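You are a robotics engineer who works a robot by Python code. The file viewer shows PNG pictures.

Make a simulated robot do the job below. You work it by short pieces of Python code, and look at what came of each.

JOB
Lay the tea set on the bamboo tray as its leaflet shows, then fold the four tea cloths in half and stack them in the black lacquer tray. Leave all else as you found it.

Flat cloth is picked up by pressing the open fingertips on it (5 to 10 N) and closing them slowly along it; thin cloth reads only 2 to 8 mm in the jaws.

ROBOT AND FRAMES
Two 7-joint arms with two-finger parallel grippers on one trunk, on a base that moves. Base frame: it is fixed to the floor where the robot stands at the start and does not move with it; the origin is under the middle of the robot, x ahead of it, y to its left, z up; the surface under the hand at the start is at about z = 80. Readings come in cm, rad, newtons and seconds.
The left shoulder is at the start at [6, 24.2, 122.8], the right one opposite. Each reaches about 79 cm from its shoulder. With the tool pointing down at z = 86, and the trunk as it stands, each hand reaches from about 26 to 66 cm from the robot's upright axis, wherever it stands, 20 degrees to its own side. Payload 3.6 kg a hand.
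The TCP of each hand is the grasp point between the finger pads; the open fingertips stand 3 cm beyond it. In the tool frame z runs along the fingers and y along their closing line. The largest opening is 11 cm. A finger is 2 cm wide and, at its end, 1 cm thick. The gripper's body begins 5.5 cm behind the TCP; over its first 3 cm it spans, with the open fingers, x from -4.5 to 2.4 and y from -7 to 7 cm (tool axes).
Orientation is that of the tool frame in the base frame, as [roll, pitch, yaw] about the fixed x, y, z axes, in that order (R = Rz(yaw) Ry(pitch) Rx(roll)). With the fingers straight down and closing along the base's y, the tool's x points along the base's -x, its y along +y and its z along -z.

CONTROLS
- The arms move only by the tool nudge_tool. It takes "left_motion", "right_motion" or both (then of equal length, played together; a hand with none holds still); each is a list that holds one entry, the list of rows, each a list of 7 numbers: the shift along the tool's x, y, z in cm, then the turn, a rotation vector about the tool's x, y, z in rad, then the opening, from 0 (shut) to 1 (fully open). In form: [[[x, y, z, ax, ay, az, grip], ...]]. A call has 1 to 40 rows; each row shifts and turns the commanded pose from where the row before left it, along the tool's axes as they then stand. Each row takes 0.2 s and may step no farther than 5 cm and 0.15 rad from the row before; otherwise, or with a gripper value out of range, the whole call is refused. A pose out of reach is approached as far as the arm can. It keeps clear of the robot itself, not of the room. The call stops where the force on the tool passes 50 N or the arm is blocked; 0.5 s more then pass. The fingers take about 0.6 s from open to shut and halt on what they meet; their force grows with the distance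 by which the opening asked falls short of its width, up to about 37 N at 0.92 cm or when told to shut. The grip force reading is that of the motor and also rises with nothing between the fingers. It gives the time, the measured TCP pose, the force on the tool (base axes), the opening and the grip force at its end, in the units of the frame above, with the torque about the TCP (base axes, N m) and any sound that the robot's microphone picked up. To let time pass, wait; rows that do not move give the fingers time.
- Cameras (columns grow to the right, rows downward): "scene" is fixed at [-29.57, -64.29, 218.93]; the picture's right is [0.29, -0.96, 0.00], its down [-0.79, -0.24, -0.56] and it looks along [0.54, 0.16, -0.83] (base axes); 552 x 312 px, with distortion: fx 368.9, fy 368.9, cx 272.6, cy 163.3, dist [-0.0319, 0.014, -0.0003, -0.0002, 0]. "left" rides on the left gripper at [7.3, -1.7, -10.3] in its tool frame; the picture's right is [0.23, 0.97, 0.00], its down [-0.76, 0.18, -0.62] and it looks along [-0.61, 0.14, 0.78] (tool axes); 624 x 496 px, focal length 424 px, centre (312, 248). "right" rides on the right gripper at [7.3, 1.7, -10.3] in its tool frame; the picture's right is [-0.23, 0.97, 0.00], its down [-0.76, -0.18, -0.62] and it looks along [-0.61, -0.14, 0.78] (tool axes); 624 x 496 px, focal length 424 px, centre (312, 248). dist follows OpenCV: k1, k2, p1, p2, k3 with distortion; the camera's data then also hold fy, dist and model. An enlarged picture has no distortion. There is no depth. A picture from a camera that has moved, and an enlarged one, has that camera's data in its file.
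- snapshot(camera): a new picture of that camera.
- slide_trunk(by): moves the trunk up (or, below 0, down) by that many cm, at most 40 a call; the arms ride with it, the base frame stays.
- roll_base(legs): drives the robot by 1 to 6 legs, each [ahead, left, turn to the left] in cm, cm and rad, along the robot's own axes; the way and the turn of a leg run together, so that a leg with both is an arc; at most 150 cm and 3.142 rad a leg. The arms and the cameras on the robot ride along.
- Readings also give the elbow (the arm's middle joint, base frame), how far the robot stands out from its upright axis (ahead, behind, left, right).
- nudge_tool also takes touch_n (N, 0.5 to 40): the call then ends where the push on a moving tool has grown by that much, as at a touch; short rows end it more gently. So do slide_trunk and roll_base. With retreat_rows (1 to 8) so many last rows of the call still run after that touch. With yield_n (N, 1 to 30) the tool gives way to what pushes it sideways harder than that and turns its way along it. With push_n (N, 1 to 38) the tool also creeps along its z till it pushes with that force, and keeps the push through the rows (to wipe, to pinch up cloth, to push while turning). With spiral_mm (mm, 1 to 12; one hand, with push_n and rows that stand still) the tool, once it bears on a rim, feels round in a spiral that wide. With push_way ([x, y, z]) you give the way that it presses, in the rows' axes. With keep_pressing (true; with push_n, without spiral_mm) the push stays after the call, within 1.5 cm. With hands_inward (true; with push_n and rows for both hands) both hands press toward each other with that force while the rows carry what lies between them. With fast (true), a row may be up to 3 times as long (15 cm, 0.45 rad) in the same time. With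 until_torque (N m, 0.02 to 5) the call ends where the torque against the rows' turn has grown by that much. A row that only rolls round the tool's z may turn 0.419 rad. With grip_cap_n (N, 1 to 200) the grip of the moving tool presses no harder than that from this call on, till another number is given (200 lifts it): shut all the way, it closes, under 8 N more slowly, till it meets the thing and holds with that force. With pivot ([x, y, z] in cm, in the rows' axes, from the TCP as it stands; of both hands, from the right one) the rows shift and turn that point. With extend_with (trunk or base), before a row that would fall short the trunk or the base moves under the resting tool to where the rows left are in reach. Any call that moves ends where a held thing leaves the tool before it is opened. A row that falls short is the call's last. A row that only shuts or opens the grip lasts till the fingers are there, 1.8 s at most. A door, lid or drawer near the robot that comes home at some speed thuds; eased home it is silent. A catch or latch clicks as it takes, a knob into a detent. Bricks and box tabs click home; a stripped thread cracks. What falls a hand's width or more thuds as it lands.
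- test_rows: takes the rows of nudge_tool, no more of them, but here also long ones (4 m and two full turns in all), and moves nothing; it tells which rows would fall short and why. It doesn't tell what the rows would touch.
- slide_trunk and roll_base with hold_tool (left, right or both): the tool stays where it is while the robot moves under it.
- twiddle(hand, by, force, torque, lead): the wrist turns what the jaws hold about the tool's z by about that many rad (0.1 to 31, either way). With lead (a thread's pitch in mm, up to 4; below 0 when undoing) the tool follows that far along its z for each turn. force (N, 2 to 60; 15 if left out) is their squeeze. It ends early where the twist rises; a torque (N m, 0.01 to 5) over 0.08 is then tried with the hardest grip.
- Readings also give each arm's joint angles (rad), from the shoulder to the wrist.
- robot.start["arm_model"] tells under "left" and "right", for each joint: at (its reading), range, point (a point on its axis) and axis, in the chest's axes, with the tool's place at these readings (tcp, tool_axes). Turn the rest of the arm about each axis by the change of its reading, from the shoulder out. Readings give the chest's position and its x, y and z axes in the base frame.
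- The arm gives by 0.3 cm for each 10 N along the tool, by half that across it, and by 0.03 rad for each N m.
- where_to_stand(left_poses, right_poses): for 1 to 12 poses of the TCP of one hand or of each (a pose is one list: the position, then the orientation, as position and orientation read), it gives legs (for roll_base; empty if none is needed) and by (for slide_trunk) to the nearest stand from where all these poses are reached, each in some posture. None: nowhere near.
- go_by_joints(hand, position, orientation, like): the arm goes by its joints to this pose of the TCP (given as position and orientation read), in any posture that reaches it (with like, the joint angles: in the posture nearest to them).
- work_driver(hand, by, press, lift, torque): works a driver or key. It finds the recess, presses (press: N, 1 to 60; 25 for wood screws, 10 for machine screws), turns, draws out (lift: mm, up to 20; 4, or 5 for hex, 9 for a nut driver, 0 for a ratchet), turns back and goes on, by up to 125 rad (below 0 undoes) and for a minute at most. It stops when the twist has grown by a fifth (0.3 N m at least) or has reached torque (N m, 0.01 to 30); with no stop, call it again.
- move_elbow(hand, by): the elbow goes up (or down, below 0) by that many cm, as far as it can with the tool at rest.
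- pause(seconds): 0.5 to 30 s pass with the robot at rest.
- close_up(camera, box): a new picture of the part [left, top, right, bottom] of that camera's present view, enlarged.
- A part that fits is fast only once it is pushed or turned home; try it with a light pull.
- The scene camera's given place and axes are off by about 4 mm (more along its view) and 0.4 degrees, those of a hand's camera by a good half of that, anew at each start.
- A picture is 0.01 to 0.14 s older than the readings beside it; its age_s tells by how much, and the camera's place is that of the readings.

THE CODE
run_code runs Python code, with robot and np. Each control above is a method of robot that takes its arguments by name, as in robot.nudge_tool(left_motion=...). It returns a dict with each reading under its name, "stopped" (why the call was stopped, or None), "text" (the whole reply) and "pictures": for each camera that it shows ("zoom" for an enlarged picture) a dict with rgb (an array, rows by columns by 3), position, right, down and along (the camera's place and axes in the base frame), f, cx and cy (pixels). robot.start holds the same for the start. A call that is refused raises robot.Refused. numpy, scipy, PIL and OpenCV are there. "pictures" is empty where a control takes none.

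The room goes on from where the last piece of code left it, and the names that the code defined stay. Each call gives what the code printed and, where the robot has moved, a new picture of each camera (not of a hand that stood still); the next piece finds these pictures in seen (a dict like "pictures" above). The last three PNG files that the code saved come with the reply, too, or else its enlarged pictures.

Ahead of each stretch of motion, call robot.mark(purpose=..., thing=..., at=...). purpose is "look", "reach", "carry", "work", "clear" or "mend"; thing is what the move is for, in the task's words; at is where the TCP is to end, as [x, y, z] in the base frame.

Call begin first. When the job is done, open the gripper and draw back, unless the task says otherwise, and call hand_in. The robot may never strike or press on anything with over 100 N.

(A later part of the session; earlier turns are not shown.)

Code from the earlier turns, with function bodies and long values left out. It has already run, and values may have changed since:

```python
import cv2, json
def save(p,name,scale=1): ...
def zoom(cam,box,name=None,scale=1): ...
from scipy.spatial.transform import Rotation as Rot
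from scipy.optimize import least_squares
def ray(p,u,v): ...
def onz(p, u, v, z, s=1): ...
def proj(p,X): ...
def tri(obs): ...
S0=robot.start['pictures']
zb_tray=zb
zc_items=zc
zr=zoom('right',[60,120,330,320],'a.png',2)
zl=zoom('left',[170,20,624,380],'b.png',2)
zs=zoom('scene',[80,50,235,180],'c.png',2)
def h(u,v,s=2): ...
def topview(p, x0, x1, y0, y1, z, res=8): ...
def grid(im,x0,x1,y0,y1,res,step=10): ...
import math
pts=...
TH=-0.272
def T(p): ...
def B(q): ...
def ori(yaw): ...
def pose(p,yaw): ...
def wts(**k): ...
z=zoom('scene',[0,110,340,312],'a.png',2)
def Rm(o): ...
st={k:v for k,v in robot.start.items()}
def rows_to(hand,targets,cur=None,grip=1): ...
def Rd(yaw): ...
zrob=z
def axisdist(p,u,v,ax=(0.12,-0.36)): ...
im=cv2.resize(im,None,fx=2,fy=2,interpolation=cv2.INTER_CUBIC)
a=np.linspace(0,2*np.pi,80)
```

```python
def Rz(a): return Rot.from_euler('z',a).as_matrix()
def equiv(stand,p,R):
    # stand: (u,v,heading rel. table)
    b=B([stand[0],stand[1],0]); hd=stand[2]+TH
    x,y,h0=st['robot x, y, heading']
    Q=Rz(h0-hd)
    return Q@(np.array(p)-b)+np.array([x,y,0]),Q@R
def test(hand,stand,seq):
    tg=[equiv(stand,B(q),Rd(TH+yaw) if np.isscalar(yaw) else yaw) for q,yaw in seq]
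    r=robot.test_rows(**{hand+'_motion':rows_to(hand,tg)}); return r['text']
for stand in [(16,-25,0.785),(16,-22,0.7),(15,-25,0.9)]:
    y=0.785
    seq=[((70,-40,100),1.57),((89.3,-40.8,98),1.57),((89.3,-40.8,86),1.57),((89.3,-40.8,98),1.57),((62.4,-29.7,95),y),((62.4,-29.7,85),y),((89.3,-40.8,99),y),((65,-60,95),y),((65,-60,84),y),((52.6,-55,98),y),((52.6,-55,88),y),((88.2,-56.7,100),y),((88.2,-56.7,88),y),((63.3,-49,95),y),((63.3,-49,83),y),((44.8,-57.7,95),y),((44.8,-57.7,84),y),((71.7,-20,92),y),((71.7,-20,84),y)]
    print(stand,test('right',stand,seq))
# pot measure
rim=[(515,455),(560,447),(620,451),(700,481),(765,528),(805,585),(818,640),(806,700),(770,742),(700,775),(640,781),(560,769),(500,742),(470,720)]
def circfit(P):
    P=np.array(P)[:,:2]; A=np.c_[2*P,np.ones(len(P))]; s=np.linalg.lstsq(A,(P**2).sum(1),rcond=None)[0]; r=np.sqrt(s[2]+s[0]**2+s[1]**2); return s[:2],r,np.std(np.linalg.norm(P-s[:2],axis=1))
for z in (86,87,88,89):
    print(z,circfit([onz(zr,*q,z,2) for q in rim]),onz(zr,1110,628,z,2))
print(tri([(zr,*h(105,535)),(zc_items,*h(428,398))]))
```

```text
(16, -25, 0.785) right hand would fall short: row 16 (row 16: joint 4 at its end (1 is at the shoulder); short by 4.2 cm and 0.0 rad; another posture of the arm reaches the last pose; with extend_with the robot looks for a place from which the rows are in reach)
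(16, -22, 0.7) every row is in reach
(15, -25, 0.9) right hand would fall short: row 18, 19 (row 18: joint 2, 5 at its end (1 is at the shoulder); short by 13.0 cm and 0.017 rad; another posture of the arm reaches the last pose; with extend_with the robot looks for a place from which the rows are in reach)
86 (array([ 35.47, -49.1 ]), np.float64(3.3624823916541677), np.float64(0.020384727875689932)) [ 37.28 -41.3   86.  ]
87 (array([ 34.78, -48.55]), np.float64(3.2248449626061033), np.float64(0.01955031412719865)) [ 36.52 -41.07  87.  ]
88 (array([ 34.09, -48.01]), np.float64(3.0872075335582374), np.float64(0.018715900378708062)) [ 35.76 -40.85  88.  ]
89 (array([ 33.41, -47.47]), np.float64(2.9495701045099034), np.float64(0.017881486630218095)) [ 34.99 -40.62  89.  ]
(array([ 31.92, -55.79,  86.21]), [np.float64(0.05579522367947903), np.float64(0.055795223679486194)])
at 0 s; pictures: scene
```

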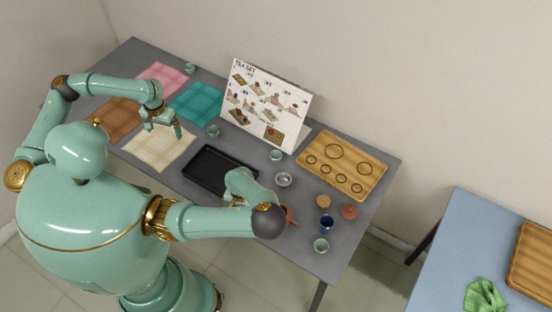

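```python
from scipy.spatial.transform import Slerp
G={'left':1.0,'right':1.0}
def upd(r,show=True):
    for k,v in r.items():
        if k not in('pictures','text'): st[k]=v
    if show:
        s='t=%.1f stopped=%s'%(st['clock'],r.get('stopped'))
        for hd in('left','right'):
            if show is True or show==hd:
                s+='\n %s p=%s o=%s F=%s M=%s w=%s gf=%s elbow=%s q=%s'%(hd,st[hd+'_position'],st[hd+'_orientation'],st[hd+'_force'],st[hd+'_moment'],st[hd+'_gripper_width'],st[hd+'_grasp_force'],st[hd+'_elbow'],st[hd+'_joint angles'])
        s+='\n base %s chest %s'%(st['robot x, y, heading'],st['chest position'])
        print(s)
        known=set(st.keys())
        for l in r['text'].split('\n'):
            if l.split(':')[0] not in known and l.strip(): print('  >',l)
    return r
def P(hand): return np.array(st[hand+'_position'],float)
def RR(hand): return Rm(st[hand+'_orientation'])
def dense(hand,wps,blend=4.0,start=None):
    # wps: (pos, R or None, grip or None); returns dense samples with rounded corners
    ps=[P(hand) if start is None else np.array(start[0],float)];Rs=[RR(hand) if start is None else start[1]];gs=[G[hand]]
    for w in wps:
        w=list(w)+[None]*(3-len(w))
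        ps.append(np.array(w[0],float));Rs.append(Rs[-1] if w[1] is None else w[1]);gs.append(gs[-1] if w[2] is None else w[2])
    n=len(ps)-1; ps=np.array(ps); sl=Slerp(np.arange(n+1),Rot.from_matrix(np.array(Rs)))
    ts=np.linspace(0,n,n*100+1); X=np.stack([np.interp(ts,np.arange(n+1),ps[:,k]) for k in range(3)],1)
    L=np.linalg.norm(np.diff(ps,axis=0),axis=1)
    for i in range(1,n):
        b=min(blend,0.45*L[i-1],0.45*L[i])
        if b<1e-3: continue
        t0=i-b/L[i-1];t1=i+b/L[i]
        A=ps[i]+(ps[i-1]-ps[i])*b/L[i-1];C=ps[i]+(ps[i+1]-ps[i])*b/L[i]
        m=(ts>t0)&(ts<t1); s=np.interp(ts[m],[t0,i,t1],[0,.5,1])[:,None]
        X[m]=(1-s)**2*A+2*s*(1-s)*ps[i]+s*s*C
    return ts,X,sl(ts),np.interp(ts,np.arange(n+1),gs)
def cost(D,v,w):
    ts,X,Q,g=D
    dp=np.linalg.norm(np.diff(X,axis=0),axis=1); dr=(Q[:-1].inv()*Q[1:]).magnitude()
    return np.r_[0,np.cumsum(np.maximum(np.maximum(dp/v,dr/w),np.abs(np.diff(g))/0.34)+1e-9)]
def profile(C,nmin=1):
    n=max(nmin,1)
    while True:
        wt=np.ones(n)
        if n>=3: wt[0]=.55; wt[-1]=.35
        if n>=5: wt[1]=.9; wt[-2]=.7
        if wt.sum()>=C-1e-6: return np.cumsum(wt)/wt.sum()
        n+=1
def sample(D,tq):
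    ts,X,Q,g=D
    Xq=np.stack([np.interp(tq,ts,X[:,k]) for k in range(3)],1); Qq=Slerp(ts,Q)(np.clip(tq,ts[0],ts[-1])).as_matrix(); gq=np.interp(tq,ts,g)
    p=X[0];R=Q[0].as_matrix();rows=[]
    for x,q,gg in zip(Xq,Qq,gq):
        rows.append([float(a) for a in list(R.T@(x-p))+list(Rot.from_matrix(R.T@q).as_rotvec())+[min(1,max(0,gg))]]);p=x;R=q
    return rows
def plan(left=None,right=None,v=4.2,w=0.14,blend=4.0,sync=False):
    Ds={hd:dense(hd,wp,blend) for hd,wp in(('left',left),('right',right)) if wp}
    cs={hd:cost(D,v,w) for hd,D in Ds.items()}
    if sync and len(Ds)==2:
        c=np.r_[0,np.cumsum(np.maximum(np.diff(cs['left']),np.diff(cs['right'])))]; cs={hd:c for hd in Ds}
    fr=profile(max(c[-1] for c in cs.values()))
    return {hd+'_motion':[sample(D,np.interp(fr*cs[hd][-1],cs[hd],D[0]))] for hd,D in Ds.items()}
last={}
def go(left=None,right=None,v=4.2,w=0.14,blend=4.0,sync=False,hold=0,check=True,dry=False,**kw):
    m=plan(left,right,v,w,blend,sync)
    for k in m: m[k][0]+= [[0,0,0,0,0,0,m[k][0][-1][6]]]*hold
    n=len(next(iter(m.values()))[0])
    if check or dry:
        t=robot.test_rows(**{k:[x[0][:40]] for k,x in m.items()})['text']
        if dry: print(n,t); return t
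        if 'every row is in reach' not in t: raise Exception(t)
    for i in range(0,n,40):
        r=robot.nudge_tool(**{k:[x[0][i:i+40]] for k,x in m.items()},**kw)
        upd(r,(True if len(m)==2 else next(iter(m))[:-7]))
        if r.get('stopped'): break
    for k in m: G[k[:-7]]=m[k][0][-1][6]
    last.update(r['pictures']); return r
def grip(left=None,right=None,n=1,**kw):
    m={hd+'_motion':[[[0,0,0,0,0,0,g]]*n] for hd,g in(('left',left),('right',right)) if g is not None}
    r=robot.nudge_tool(**m,**kw); upd(r,(True if len(m)==2 else next(iter(m))[:-7]))
    for k in m: G[k[:-7]]=m[k][0][-1][6]
    last.update(r['pictures']); return r
def mark(p,t,at): robot.mark(purpose=p,thing=t,at=[round(float(a),1) for a in at])
ypot=math.radians(76.5)
go(right=[([34.6,-48.0,99],Rd(ypot)),([34.4,-48.3,85],)],dry=True)
go(right=[([34.6,-48.0,99],Rd(ypot-math.pi)),([34.4,-48.3,85],)],dry=True)
```

```text
15 every row is in reach
18 every row is in reach
at 0 s; pictures: scene
```

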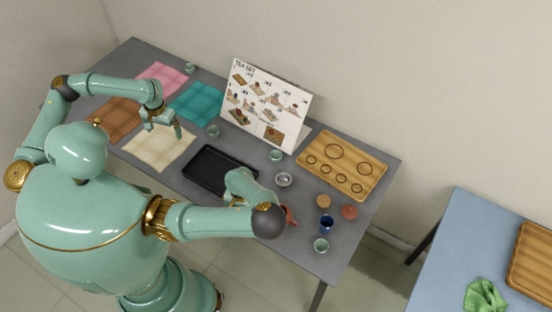

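```python
mark('reach','teapot',[34.5,-48.3,95])
r=go(right=[([33.5,-47,97.5],Rd(ypot*0.85)),([34.4,-48.3,94],Rd(ypot))])
p1=r['pictures']['right']
```

```text
t=3.0 stopped=None
 right p=[34.43, -48.32, 93.97] o=[3.138, 0.002, -1.803] F=[-0.2, 0.2, 0.1] M=[-0.01, -0.02, -0.01] w=11.0 gf=0.0 elbow=[8.5, -55.39, 123.81] q=[0.194, 1.637, -0.461, 1.946, 1.899, -1.417, -0.562]
 base [0.12, -0.36, 0.001] chest [4.04, -0.01, 123.04]
Traceback (most recent call last):
  File "code11", line 3, in <module>
    p1=r['pictures']['right']
       ~~~~~~~~~~~~~^^^^^^^^^
KeyError: 'right'
at 3 s; pictures: scene, right
```

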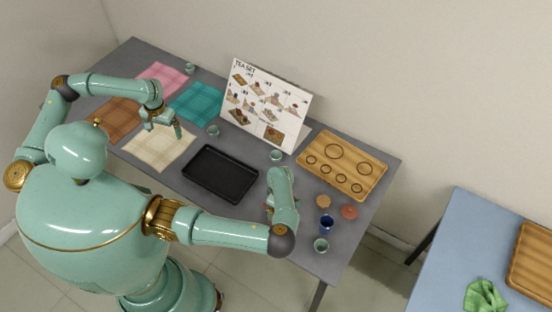

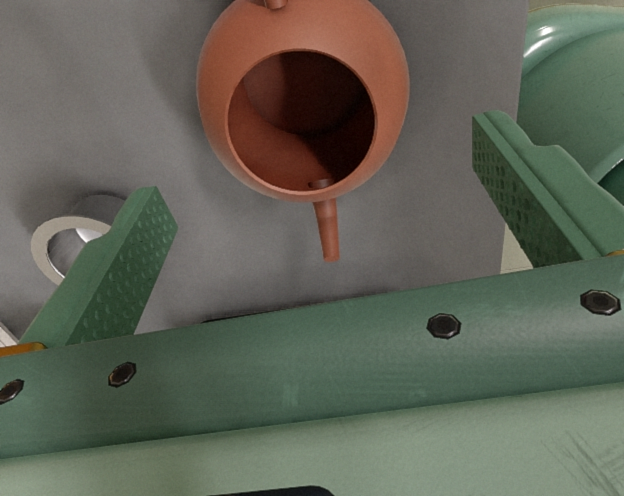

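```python
from scipy.ndimage import map_coordinates, gaussian_filter
def snap(c): return robot.snapshot(camera=c)['pictures'][c]
p1=seen['right']
def circ3(c,r,n=120,a0=0,a1=2*np.pi):
    a=np.linspace(a0,a1,n,endpoint=False); return np.stack([c[0]+r*np.cos(a),c[1]+r*np.sin(a),np.full(n,float(c[2]))],1)
def snapedges(p,uv,nrm,w=4,sig=0.8,thr=4,fn=None):
    im=p['rgb'].astype(float) if fn is None else fn(p['rgb'].astype(float))[...,None]
    im=np.stack([gaussian_filter(im[...,k],sig) for k in range(im.shape[2])],-1)
    s=np.arange(-w,w+.01,.25); out=[]
    for q,n in zip(uv,nrm):
        pts=q+s[:,None]*n
        if pts.min()<1 or pts[:,0].max()>im.shape[1]-2 or pts[:,1].max()>im.shape[0]-2: continue
        v=np.stack([map_coordinates(im[...,k],[pts[:,1],pts[:,0]],order=1) for k in range(im.shape[2])],1)
        g=np.gradient(v,axis=0)*4
        g=np.linalg.norm(g,axis=1) if fn is None else g[:,0]
        g=gaussian_filter(g,1.5); i=np.argmax(g)
        if 0<i<len(s)-1 and g[i]>thr: out.append(pts[i])
    return np.array(out)
def circedges(p,c,r,w=4,n=120,**k):
    uv=proj(p,circ3(c,r,n)); t=np.roll(uv,-1,0)-np.roll(uv,1,0); nr=np.stack([t[:,1],-t[:,0]],1); nr/=np.linalg.norm(nr,axis=1)[:,None]
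    if ((uv-uv.mean(0))*nr).sum()<0: nr=-nr
    return snapedges(p,uv,nr,w,**k)
def rays(p,uv):
    return np.array(p['position'],float),np.array([ray(p,*q)[1] for q in uv])
def fitc(views,c,r,z=None,rfix=None):
    RS=[rays(p,uv) for p,uv in views]
    def f(x):
        zz=x[2] if z is None else z; rr=x[3] if rfix is None else rfix
        return np.concatenate([np.linalg.norm((o+d*((zz-o[2])/d[:,2])[:,None])[:,:2]-x[:2],axis=1)-rr for o,d in RS])
    s=least_squares(f,[c[0],c[1],c[2],r],loss='cauchy',f_scale=0.03); x=s.x
    if z is not None:x[2]=z
    if rfix is not None:x[3]=rfix
    return x,np.median(np.abs(s.fun))
def show(p,curves=(),pts=(),name='a.png',s=2,crop=None):
    im=cv2.resize(p['rgb'],None,fx=s,fy=s,interpolation=cv2.INTER_CUBIC)
    for X in curves:
        uv=(proj(p,X)+.5)*s-.5; cv2.polylines(im,[np.round(uv*16).astype(np.int32)],len(uv)>2,(255,255,0),1,cv2.LINE_AA,4)
    for uv in pts:
        for q in np.atleast_2d(uv): cv2.circle(im,tuple(np.round((q+.5)*s-.5).astype(int)),2,(0,255,255),-1)
    if crop: im=im[int(crop[1]*s):int(crop[3]*s),int(crop[0]*s):int(crop[2]*s)]
    save(im,name)
e1=np.array([(229,120),(236,88),(262,60),(302,49),(343,62),(368,92),(375,122),(366,155),(340,182),(302,191),(262,180),(237,152)],float)
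c,r_,_=circfit([onz(p1,*q,87.5) for q in e1]); print(c,r_)
red=lambda im: im[...,0]
E1=circedges(p1,[*c,87.5],r_,4,fn=red,thr=3)
c0,r0,_=circfit([onz(zr,*q,87.5,2) for q in rim])
E0=circedges(zr,[*c0,87.5],r0-.05,8,fn=red,thr=2)
x,e=fitc([(p1,E1),(zr,E0)],[*c,87.5],r_); print(x,e)
print(tri([(zr,*h(1110,628)),(p1,332,259)]))
for z in (87,87.5,88,88.5): print(fitc([(p1,E1)],[*c,87.5],r_,z=z),fitc([(zr,E0)],[*c,87.5],r_,z=z))
show(p1,[circ3(x[:3],x[3])],[E1],'a.png'); show(zr,[circ3(x[:3],x[3])],[E0],'b.png')
```

```text
[ 34.56 -48.97] 3.0089792550714107
[ 34.75 -48.73  86.79   3.14] 0.02215480412943993
(array([ 36.79, -41.2 ,  86.53]), [np.float64(0.0701238962979438), np.float64(0.07012389629794002)])
(array([ 34.7 , -48.81,  87.  ,   3.09]), np.float64(0.007641123168682373)) (array([ 34.67, -48.56,  87.  ,   3.13]), np.float64(0.0062301064019656405))
(array([ 34.59, -48.99,  87.5 ,   3.  ]), np.float64(0.00753883435551006)) (array([ 34.33, -48.29,  87.5 ,   3.07]), np.float64(0.0060658645154303414))
(array([ 34.49, -49.18,  88.  ,   2.91]), np.float64(0.007434108048557819)) (array([ 33.99, -48.02,  88.  ,   3.  ]), np.float64(0.0059026689721604075))
(array([ 34.38, -49.36,  88.5 ,   2.83]), np.float64(0.007278227025312889)) (array([ 33.65, -47.75,  88.5 ,   2.93]), np.float64(0.0057493975372739925))
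at 3 s; pictures: a.png, b.png
```

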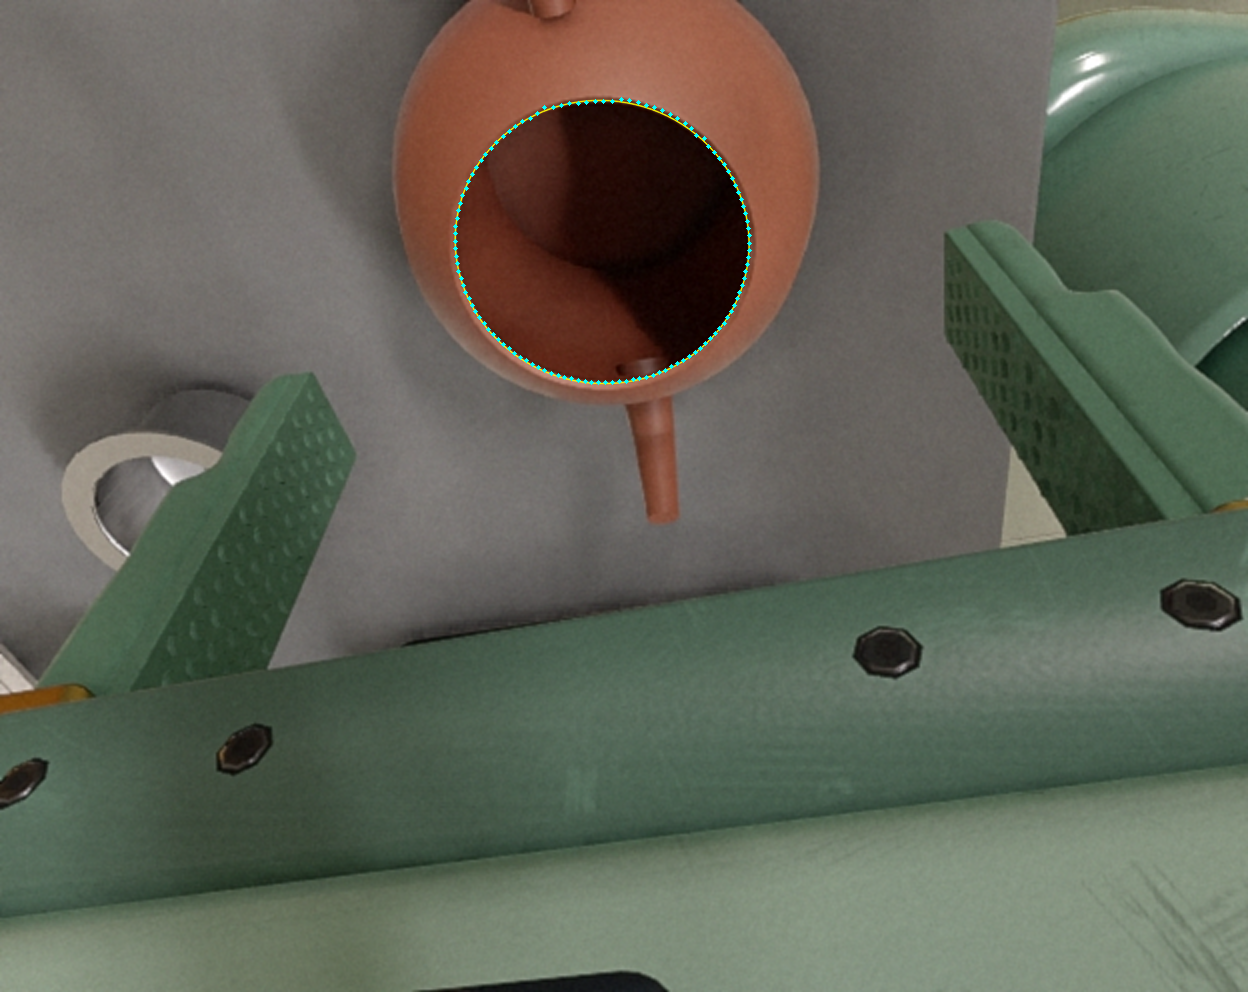

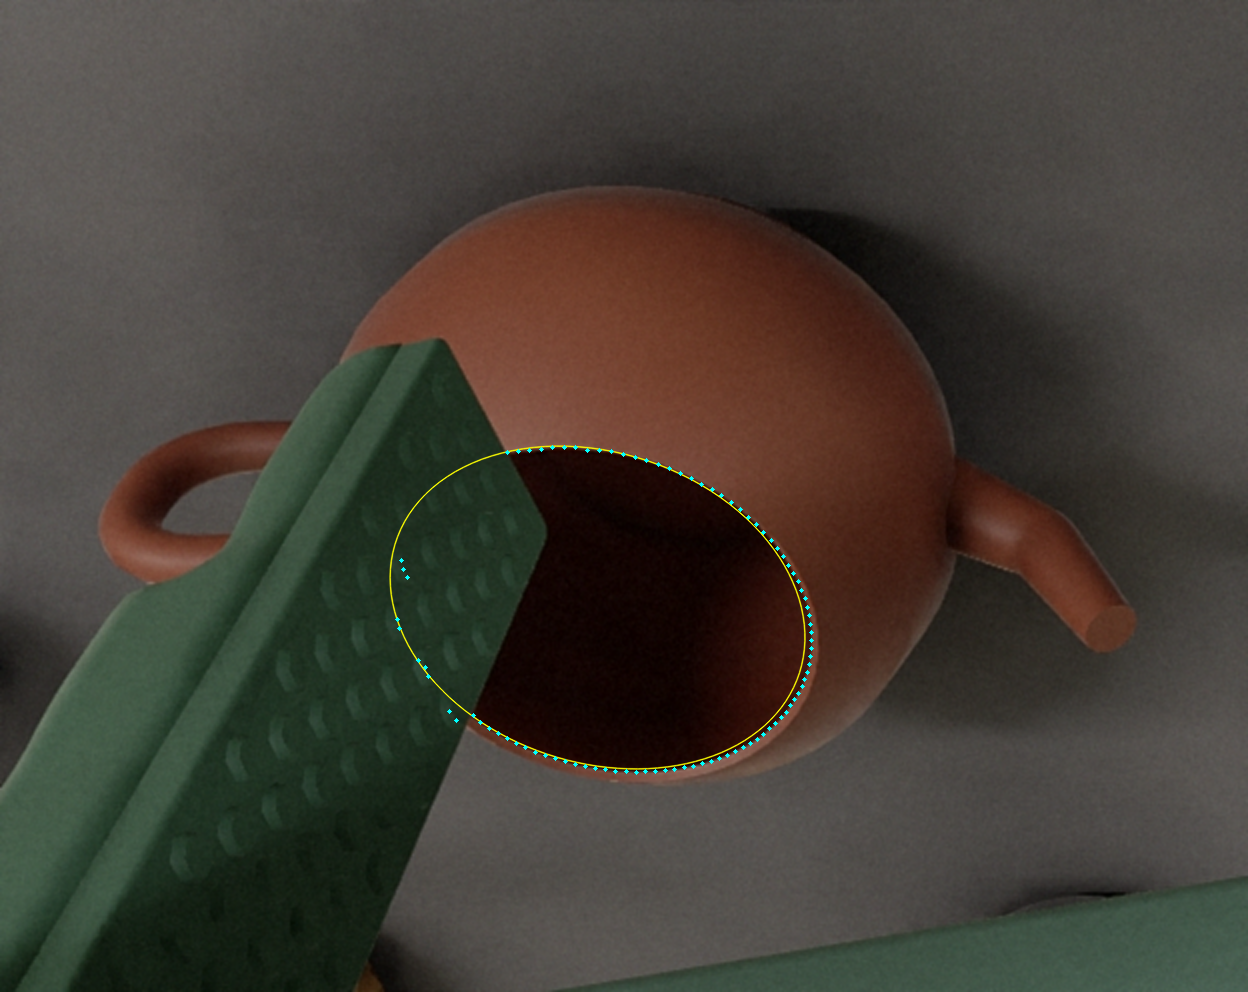

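```python
def axd(p,u,v,ax):
    o,d=ray(p,u,v); a=np.array(ax[:2])-o[:2]; t=a@d[:2]/(d[:2]@d[:2]); X=o+t*d; return np.linalg.norm(X[:2]-ax[:2]),X
pc=np.array([34.75,-48.73,86.8])
# silhouette fit: spheroid
sil1=[(197,85),(200,55),(212,25),(230,3),(202,120),(214,150),(235,178),(262,195),(298,202),(350,192),(380,165),(400,130),(409,90),(404,50),(390,20),(373,2)]
sil0=[h(*q) for q in [(345,352),(380,298),(440,243),(520,202),(610,185),(700,194),(790,225),(870,285),(925,360),(952,440),(940,600),(900,670),(850,725)]]
def silres(x,p,uv):
    o,d=rays(p,uv); S=np.array([1/x[3],1/x[3],1/x[4]]); oo=(o-x[:3])*S; dd=d*S; dd/=np.linalg.norm(dd,axis=1)[:,None]
    return (np.linalg.norm(np.cross(oo,dd),axis=1)-1)*x[3]
s=least_squares(lambda y:np.r_[silres(np.r_[pc[:2],y],p1,sil1),silres(np.r_[pc[:2],y],zr,sil0)],[83.5,4.8,4]); print(s.x,s.fun)
Rt=RR('right');pt=P('right')
def tool(X,hand='right'): return (np.array(X)-P(hand))@RR(hand)
for q in [(156.5,186.5),(178,227.5),(472.5,116),(472.5,169)]:
    o,d=ray(p1,*q); o=tool(o); d=d@Rt; print(q,o+d*(3-o[2])/d[2])
print(tool(pc))
zf=zoom('right',[120,170,200,250],'a.png'); zf2=zoom('right',[450,100,530,180],'b.png')
```

```text
[83.38  5.14  4.64] [-0.13 -0.05  0.01  0.03 -0.17 -0.11  0.02  0.05 -0.01  0.07 -0.06 -0.08  0.02  0.1   0.15  0.11 -0.03 -0.04 -0.06 -0.05 -0.04 -0.05  0.01  0.03
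  0.04  0.03  0.06  0.05  0.11]
(156.5, 186.5) [ 1.08 -5.5   3.  ]
(178, 227.5) [-0.78 -5.51  3.  ]
(472.5, 116) [1.15 5.54 3.  ]
(472.5, 169) [-0.8   5.54  3.  ]
[ 0.34 -0.43  7.17]
at 3 s; pictures: a.png, b.png
```

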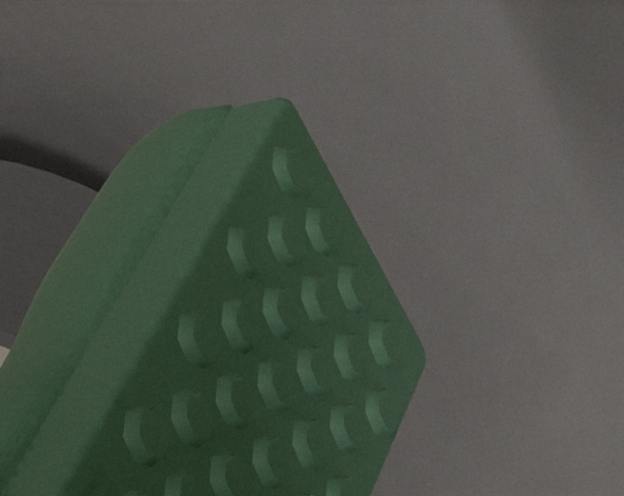

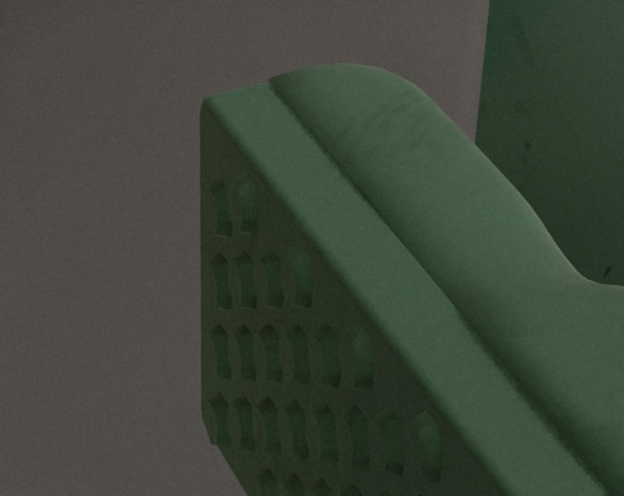

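```python
ypot=math.radians(75)
mark('reach','teapot',[34.69,-48.62,84.5])
r=go(right=[([34.69,-48.62,90],Rd(ypot)),([34.69,-48.62,84.5],)],v=2.2,blend=2)
if not r['stopped'] and abs(st['right_force'][2])<3:
    grip(right=0.0,grip_cap_n=25)
```

```text
t=4.8 stopped=None
 right p=[34.6, -48.65, 84.52] o=[-3.136, -0.001, -1.835] F=[0.0, 0.2, -0.2] M=[-0.03, 0.0, 0.0] w=11.0 gf=0.1 elbow=[8.9, -54.52, 115.6] q=[0.157, 1.381, -0.515, 1.787, 1.648, -1.377, -0.579]
 base [0.12, -0.36, 0.001] chest [4.04, -0.02, 123.04]
t=6.5 stopped=None
 right p=[34.61, -48.66, 84.57] o=[-3.138, -0.001, -1.835] F=[0.0, 0.5, -0.5] M=[-0.05, 0.0, 0.01] w=10.11 gf=22.2 elbow=[8.94, -54.5, 115.7] q=[0.159, 1.381, -0.515, 1.789, 1.649, -1.381, -0.578]
 base [0.12, -0.36, 0.001] chest [4.06, -0.03, 123.04]
at 7 s; pictures: scene, right
```

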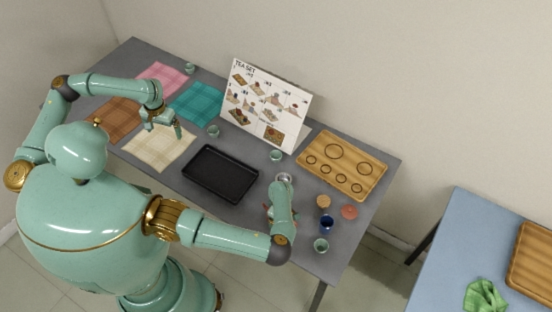

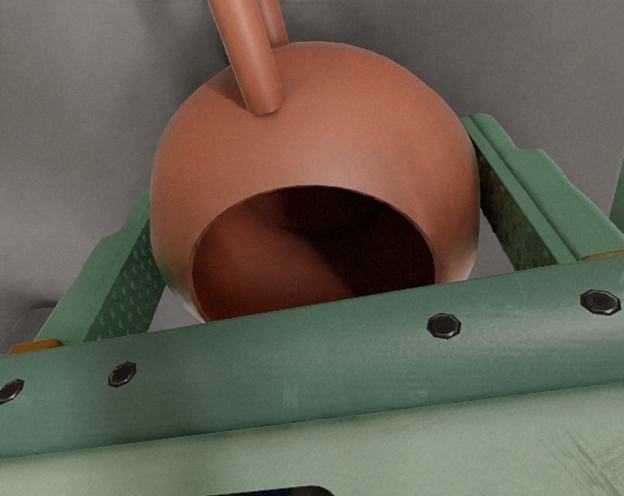

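```python
pg=seen['right']
CAM={}
for hd in('left','right'):
    p=S0[hd];R=Rm(robot.start[hd+'_orientation']);t=np.array(robot.start[hd+'_position'])
    CAM[hd]={'position':R.T@(p['position']-t),**{k:R.T@p[k] for k in('right','down','along')}}
def simcam(hd,pos,R):
    c=CAM[hd]; return {'position':np.array(pos)+R@c['position'],**{k:R@c[k] for k in('right','down','along')},'f':424.3,'cx':312,'cy':248}
ztray=zoom('scene',[296,126,390,204])
dark=lambda im: -im[...,0]
RINGS={}
for n,c,r0 in [('pot',(75.08,-62.31),4.4),('caddy',(69.68,-77.31),3.6),('r1',(67.35,-53.22),2.4),('r2',(64.4,-60.64),2.4),('r3',(61.43,-68.14),2.4),('r4',(58.56,-75.62),2.4)]:
    E=circedges(ztray,[*c,81.2],r0,3,fn=red,thr=3); x,e=fitc([(ztray,E)],[*c,81.2],r0,z=81.2); RINGS[n]=x; print(n,x,e,len(E),T(x[:3]))
show(ztray,[circ3(x[:3],x[3]) for x in RINGS.values()],[], 'a.png')
d=RINGS['r1'][:2]-RINGS['r4'][:2]; ytray=math.atan2(d[1],d[0]); print(math.degrees(ytray))
zblack=zoom('scene',[170,135,270,212],'b.png',2)
zleft=zoom('scene',[80,50,235,180])
# pot in hand
E=circedges(pg,[34.65,-48.68,86.8],3.12,8,fn=red,thr=3); x,e=fitc([(pg,E)],[34.65,-48.68,86.8],3.12,rfix=3.13); print(x,e,tool(x[:3]))
for uv in [(73.5,-36.7),(74,-44),(75,-48),(72,-50)]:
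    cam=simcam('right',B([*uv,98]),Rd(ytray)); print(uv,proj(cam,circ3(RINGS['pot'][:3]-[0,1,0],4.4,4)).round().tolist(),proj(cam,[RINGS[k][:3]-[0,1,0] for k in('r1','r2','r3')]).round().tolist())
```

```text
pot [ 75.11 -62.2   81.2    4.57] 0.03274286909856672 116 [ 89.06 -39.74  81.2 ]
caddy [ 69.66 -77.3   81.2    3.77] 0.03471127153141307 120 [ 87.87 -55.75  81.2 ]
r1 [ 67.37 -53.22  81.2    2.58] 0.033640016459957955 120 [ 79.2  -33.16  81.2 ]
r2 [ 64.42 -60.68  81.2    2.57] 0.03424759723613824 120 [ 78.35 -41.14  81.2 ]
r3 [ 61.48 -68.12  81.2    2.57] 0.038717837852890735 120 [ 77.52 -49.1   81.2 ]
r4 [ 58.52 -75.6   81.2    2.57] 0.029837148404883163 117 [ 76.68 -57.1   81.2 ]
68.41195289047413
[ 34.69 -48.49  86.77   3.13] 0.025011469788635887 [-0.19 -0.04 -2.2 ]
(73.5, -36.7) [[15.0, 129.0], [112.0, 145.0], [100.0, 48.0], [-12.0, 28.0]] [[242.0, 136.0], [195.0, 4.0], [124.0, -196.0]]
(74, -44) [[91.0, 213.0], [174.0, 225.0], [172.0, 153.0], [78.0, 138.0]] [[288.0, 218.0], [256.0, 120.0], [211.0, -19.0]]
(75, -48) [[132.0, 249.0], [209.0, 259.0], [212.0, 196.0], [125.0, 183.0]] [[317.0, 253.0], [292.0, 167.0], [257.0, 49.0]]
(72, -50) [[116.0, 275.0], [190.0, 284.0], [190.0, 227.0], [107.0, 216.0]] [[292.0, 279.0], [264.0, 202.0], [227.0, 98.0]]
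at 7 s; pictures: a.png, b.png
```

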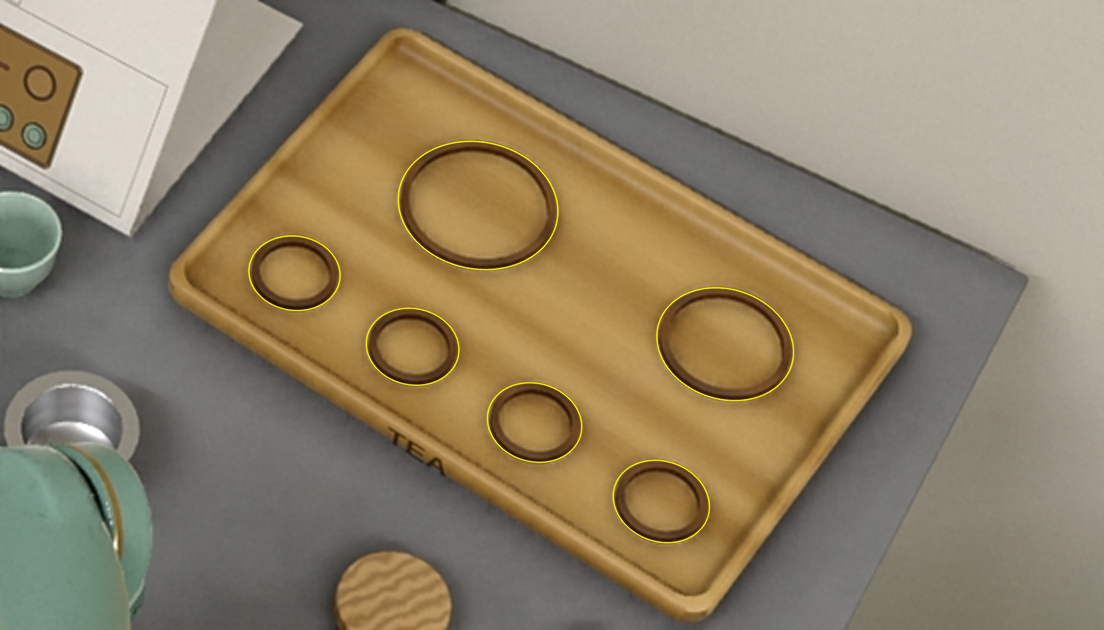

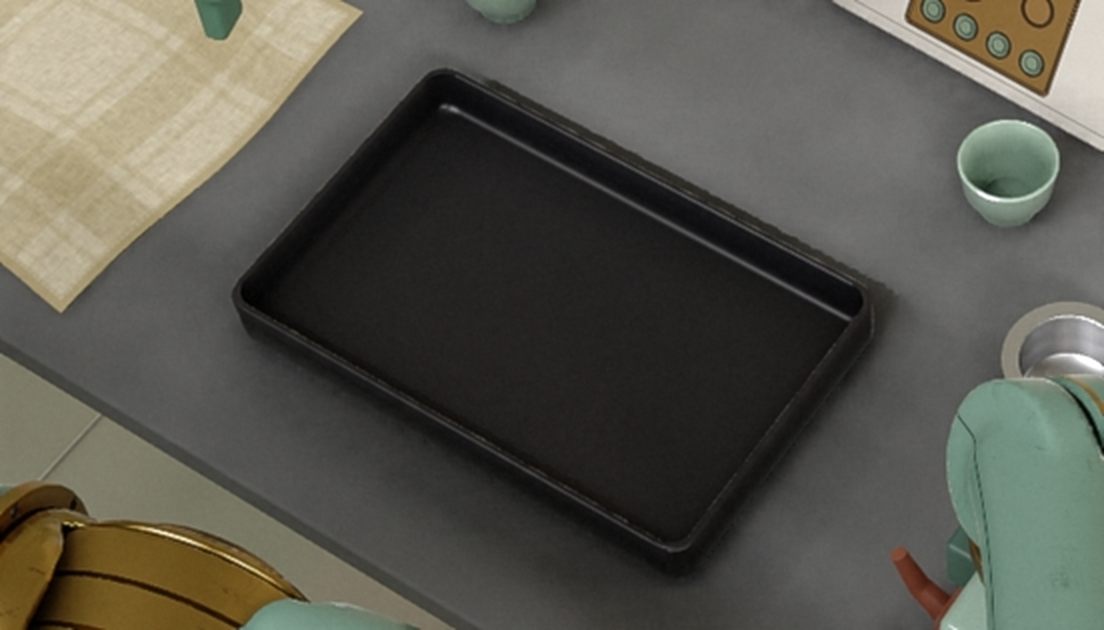

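```python
def drive_legs(u,v,hrel):
    x,y,h0=st['robot x, y, heading']; b=B([u,v,0]); th=hrel+TH-h0
    d=(Rz(-h0)@(b-np.array([x,y,0])))[:2]
    if abs(th)>1e-3:
        V=np.array([[math.sin(th),-(1-math.cos(th))],[1-math.cos(th),math.sin(th)]])/th; d=np.linalg.solve(V,d)
    return [float(d[0]),float(d[1]),float(th)]
def drive(*stands,**k):
    sv=list(st['robot x, y, heading']); legs=[]
    for s in stands:
        legs.append(drive_legs(*s)); st['robot x, y, heading']=[*B([s[0],s[1],0])[:2],s[2]+TH]
    st['robot x, y, heading']=sv; print(legs)
    r=upd(robot.roll_base(legs=legs,**k)); x,y,h0=st['robot x, y, heading']; print('stand',T([x,y,0]),h0-TH); return r
mark('carry','teapot',[75.1,-63.1,85.4])
r=go(right=[([34.6,-48.7,89],),([34.4,-49.2,97],Rd(ytray-0.428))])
print(st['right_gripper_width'])
if not r['stopped'] and st['right_gripper_width']>9.8:
    drive((16,-22,0.7))
```

```text
t=8.4 stopped=None
 right p=[34.49, -49.12, 97.08] o=[3.14, -0.002, -2.374] F=[-0.1, 0.4, -2.3] M=[-0.04, 0.0, 0.0] w=10.11 gf=22.1 elbow=[8.3, -55.2, 126.8] q=[0.201, 1.731, -0.44, 1.955, 1.997, -1.408, -0.03]
 base [0.12, -0.36, 0.001] chest [4.07, -0.04, 123.04]
10.11
[[3.8463613305733197, -26.753491402402798, 0.42699999999999994]]
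t=11.0 stopped=None
 left p=[47.56, -11.12, 115.07] o=[3.14, -0.007, -2.721] F=[0.2, -0.2, -0.1] M=[0.03, 0.02, 0.0] w=11.0 gf=0.0 elbow=[31.41, 12.9, 132.31] q=[1.986, 0.15, -1.56, 1.635, 2.524, -1.963, 2.135]
 right p=[60.82, -56.34, 97.0] o=[3.138, -0.001, -1.953] F=[0.2, 0.0, -1.9] M=[-0.01, 0.01, 0.0] w=10.11 gf=22.0 elbow=[39.3, -72.4, 126.88] q=[0.202, 1.735, -0.445, 1.953, 1.997, -1.403, -0.035]
 base [9.04, -25.49, 0.421] chest [13.05, -23.86, 123.03]
stand [ 15.56 -22.12   0.  ] 0.6930000000000001
at 11 s; pictures: scene, right, left
```

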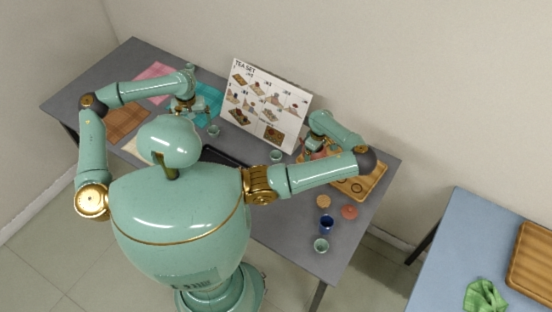

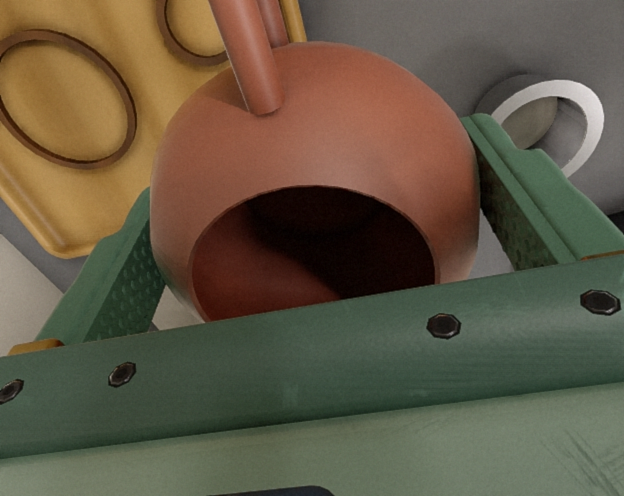

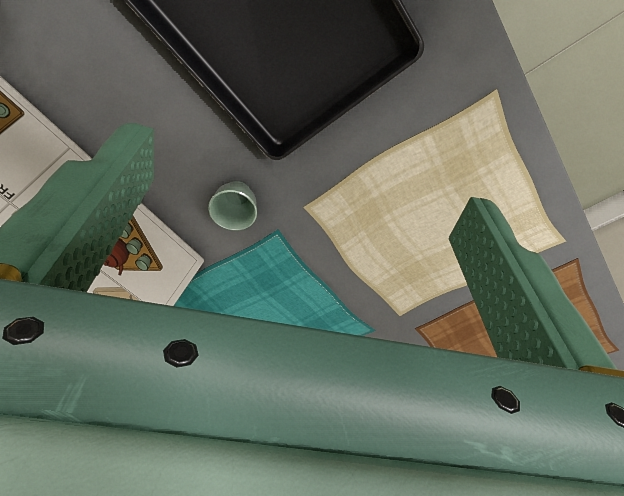

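```python
p2=seen['right']; pl2=seen['left']
zr2=zoom('right',[0,0,230,183])
for z in (80.8,81.2,81.6):
    c,r0,_=circfit([onz(p2,*q,z) for q in [(0,47),(30,30),(70,34),(110,62),(134,100),(134,140),(112,164),(80,168),(40,152),(10,128)]]); print(z,c,r0)
c,r0,_=circfit([onz(p2,*q,81.2) for q in [(0,47),(30,30),(70,34),(110,62),(134,100),(134,140),(112,164),(80,168),(40,152),(10,128)]])
Eo=circedges(zr2,[*c,81.2],r0,7,fn=red,thr=2); Ei=circedges(zr2,[*c,81.2],r0-.45,7,fn=dark,thr=2)
for z in (81,81.3,81.6):
    xo,e=fitc([(zr2,Eo)],[*c,z],r0,z=z); xi,e2=fitc([(zr2,Ei)],[*c,z],r0-.45,z=z); print(xo,e,xi,e2)
show(zr2,[],[Eo,Ei],'a.png')
```

```text
80.8 [ 74.63 -63.56] 4.362952928571592
81.2 [ 74.35 -63.54] 4.297121877216382
81.6 [ 74.08 -63.53] 4.231290825859831
[ 74.43 -63.59  81.     4.26] 0.017018183497937933 [ 74.43 -63.63  81.     3.84] 0.007823489770814707
[ 74.23 -63.58  81.3    4.21] 0.01686732320134965 [ 74.23 -63.62  81.3    3.8 ] 0.007755729785301924
[ 74.02 -63.57  81.6    4.16] 0.016716590708528933 [ 74.02 -63.6   81.6    3.75] 0.007689290522401748
at 11 s; pictures: a.png
```

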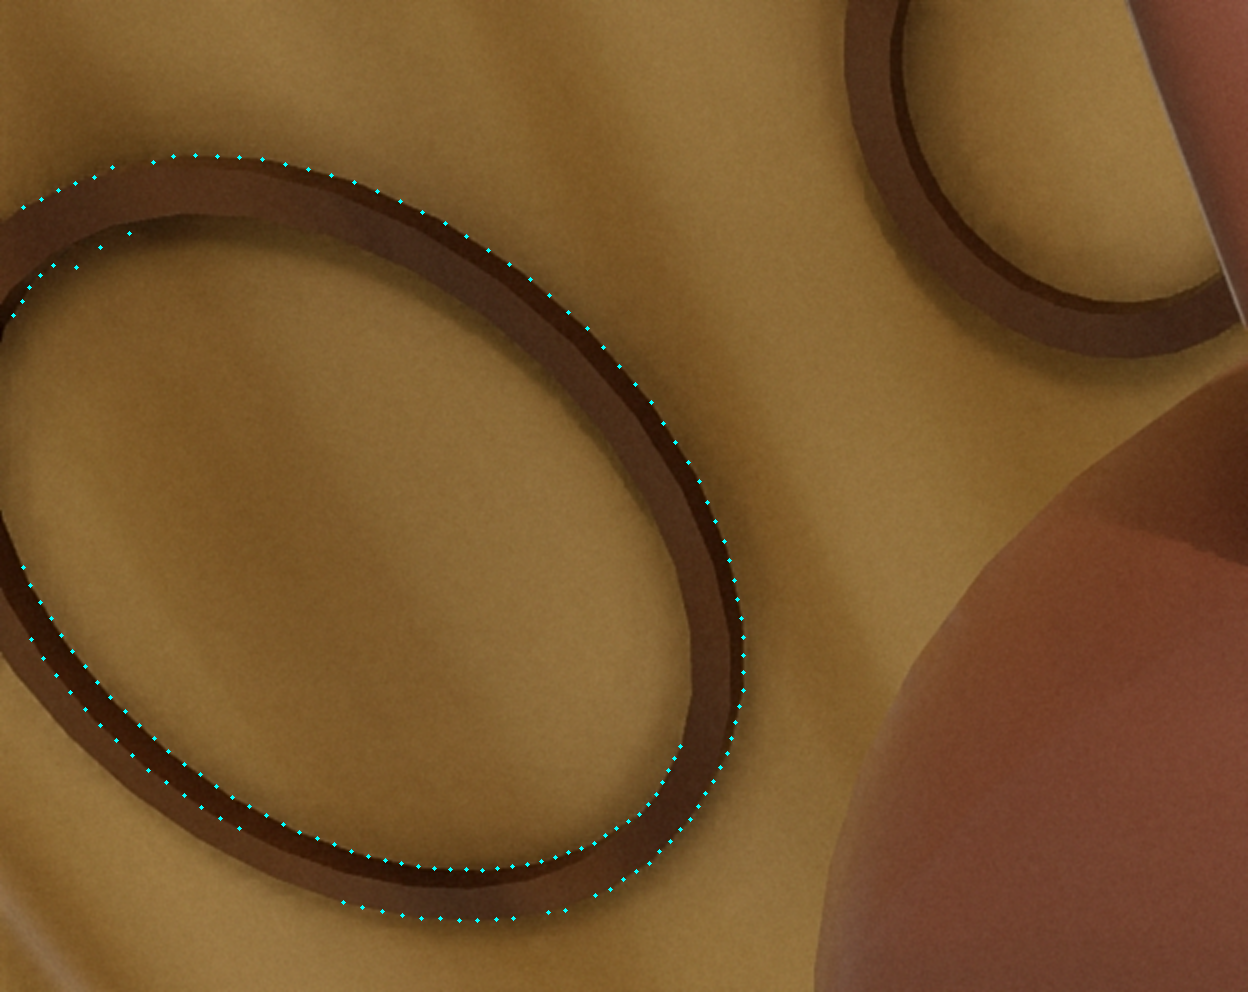

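```python
c2,r2_,_=circfit([onz(zr2,*q,81,2) for q in [(846,50),(858,160),(905,255),(970,315),(1050,350),(1130,357),(1210,338)]]); print(c2,r2_,np.linalg.norm(c2-[74.43,-63.6]))
mark('carry','teapot',[74.6,-63.7,85.3])
r=go(right=[([73.5,-63.2,96.5],Rd(ytray)),([74.6,-63.7,94],)],blend=3)
```

```text
[ 64.47 -62.17] 2.3129215693169987 10.05831580142512
t=12.6 stopped=None
 right p=[74.58, -63.63, 94.0] o=[-3.142, -0.002, -1.948] F=[0.2, 0.3, -2.1] M=[-0.03, 0.03, 0.0] w=10.11 gf=22.2 elbow=[45.61, -65.49, 111.79] q=[0.709, 1.093, -0.332, 1.11, 1.761, -2.044, -0.353]
 base [9.04, -25.49, 0.421] chest [13.02, -23.82, 123.03]
at 13 s; pictures: scene, right
```

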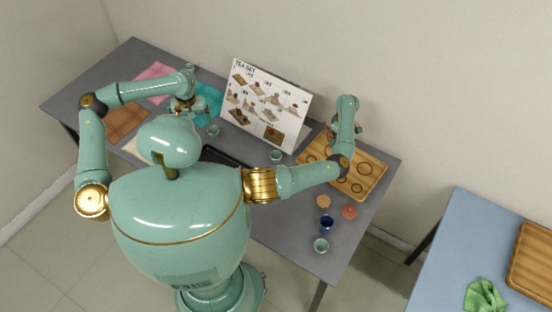

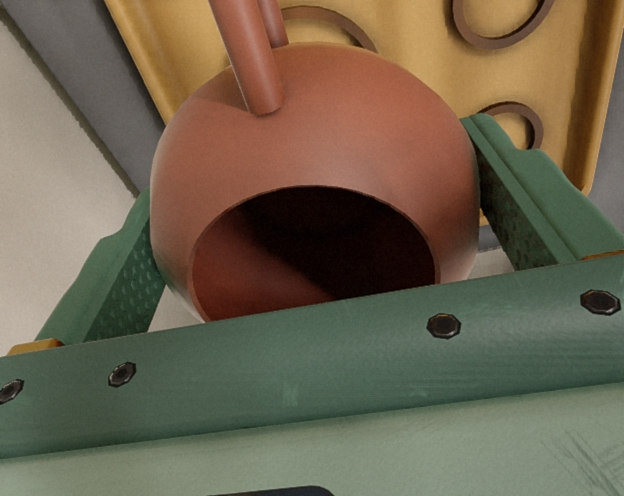

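```python
p3=seen['right']
zr3=zoom('right',[270,0,570,170],'b.png',2)
print(zr3['f'],zr3['cx'],zr3['cy'])
```

```text
882.5 87.4 515.8
at 13 s; pictures: b.png
```

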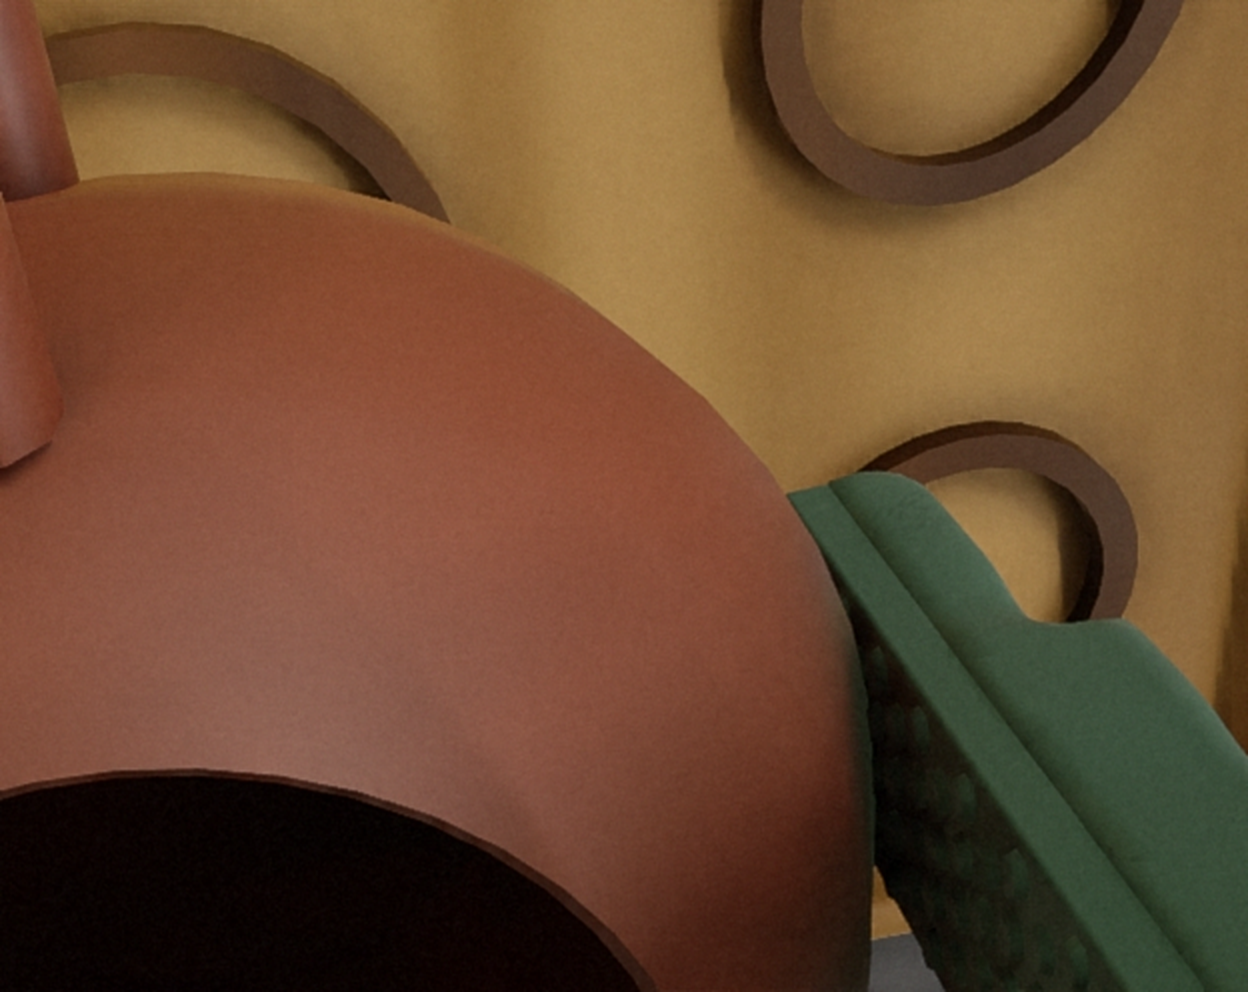

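```python
H=lambda L:np.array([h(*q) for q in L])
# outer top edges / inner top edges
potO3=H([(50,34),(137,21),(222,29),(298,59),(362,104),(416,163),(447,218)])
potI3=H([(62,84),(140,72),(212,80),(272,102),(330,140),(385,194)])
r2O3=H([(768,5),(767,60),(786,128),(825,176),(878,200),(935,205),(1000,191),(1070,155),(1130,95),(1178,15)])
r2I3=H([(803,5),(803,60),(825,115),(865,150),(930,166),(1000,153),(1070,113),(1120,55),(1145,8)])
r1O3=H([(890,472),(940,444),(1000,433),(1060,441),(1110,475),(1135,525),(1135,575),(1122,612)])
potO2=H([(30,632),(78,700),(150,778),(240,850),(345,902),(460,920),(570,911),(660,856),(715,770),(729,680),(715,580),(670,470),(585,355),(480,262),(360,196),(240,165),(150,166)])
potI2=H([(130,230),(200,214),(300,227),(400,262),(500,330),(590,425),(655,530),(689,640),(686,730),(650,810),(560,872),(470,887),(360,872),(260,828),(160,755)])
r2O2=H([(846,50),(858,160),(905,255),(970,315),(1050,350),(1130,357),(1210,338)])
r2I2=H([(891,50),(899,140),(935,220),(995,280),(1070,310),(1140,315),(1210,292)])
for nm,vs,c,r0 in [('potO',[(zr2,potO2),(zr3,potO3)],(74.5,-63.6,81),4.3),('potI',[(zr2,potI2),(zr3,potI3)],(74.5,-63.6,81),3.9),('r2O',[(zr2,r2O2),(zr3,r2O3)],(64.5,-62,81),2.4),('r2I',[(zr2,r2I2),(zr3,r2I3)],(64.5,-62,81),2)]:
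    print(nm,fitc(vs,c,r0))
    for z in (80,80.5,81):
        print('   ',z,[fitc([v],c,r0,z=z)[0] for v in vs])
for z in (80,80.5,81): print(z,fitc([(zr3,r1O3)],(67,-54,81),2.4,z=z))
```

```text
potO (array([ 75.08, -63.5 ,  80.3 ,   4.29]), np.float64(0.06232925806061962))
    80 [array([ 75.45, -63.69,  80.  ,   4.53]), array([ 75.28, -63.33,  80.  ,   4.49])]
    80.5 [array([ 74.98, -63.38,  80.5 ,   4.21]), array([ 75.18, -63.47,  80.5 ,   4.39])]
    81 [array([ 74.76, -63.64,  81.  ,   4.36]), array([ 75.07, -63.6 ,  81.  ,   4.3 ])]
potI (array([ 75.17, -63.44,  80.34,   3.84]), np.float64(0.01919597089047942))
    80 [array([ 75.4 , -63.62,  80.  ,   4.01]), array([ 75.39, -63.21,  80.  ,   4.09])]
    80.5 [array([ 75.06, -63.6 ,  80.5 ,   3.94]), array([ 75.29, -63.34,  80.5 ,   4.01])]
    81 [array([ 74.71, -63.58,  81.  ,   3.87]), array([ 75.18, -63.48,  81.  ,   3.93])]
r2O (array([ 64.48, -61.98,  80.87,   2.44]), np.float64(0.02651236827361947))
    80 [array([ 64.86, -62.16,  80.  ,   2.33]), array([ 64.29, -61.66,  80.  ,   2.51])]
    80.5 [array([ 64.71, -62.17,  80.5 ,   2.29]), array([ 64.41, -61.83,  80.5 ,   2.46])]
    81 [array([ 64.56, -62.18,  81.  ,   2.24]), array([ 64.53, -61.99,  81.  ,   2.41])]
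r2I (array([ 64.41, -61.99,  80.69,   2.08]), np.float64(0.026101213179071214))
    80 [array([ 64.67, -62.16,  80.  ,   2.  ]), array([ 64.26, -61.71,  80.  ,   2.1 ])]
    80.5 [array([ 64.52, -62.16,  80.5 ,   1.97]), array([ 64.39, -61.88,  80.5 ,   2.06])]
    81 [array([ 64.37, -62.17,  81.  ,   1.93]), array([ 64.51, -62.04,  81.  ,   2.02])]
80 (array([ 67.17, -54.08,  80.  ,   2.45]), np.float64(0.007339096121721678))
80.5 (array([ 67.24, -54.4 ,  80.5 ,   2.4 ]), np.float64(0.007161636418641537))
81 (array([ 67.3 , -54.73,  81.  ,   2.35]), np.float64(0.006985648732940941))
at 13 s; pictures: none, as the robot has not moved
```

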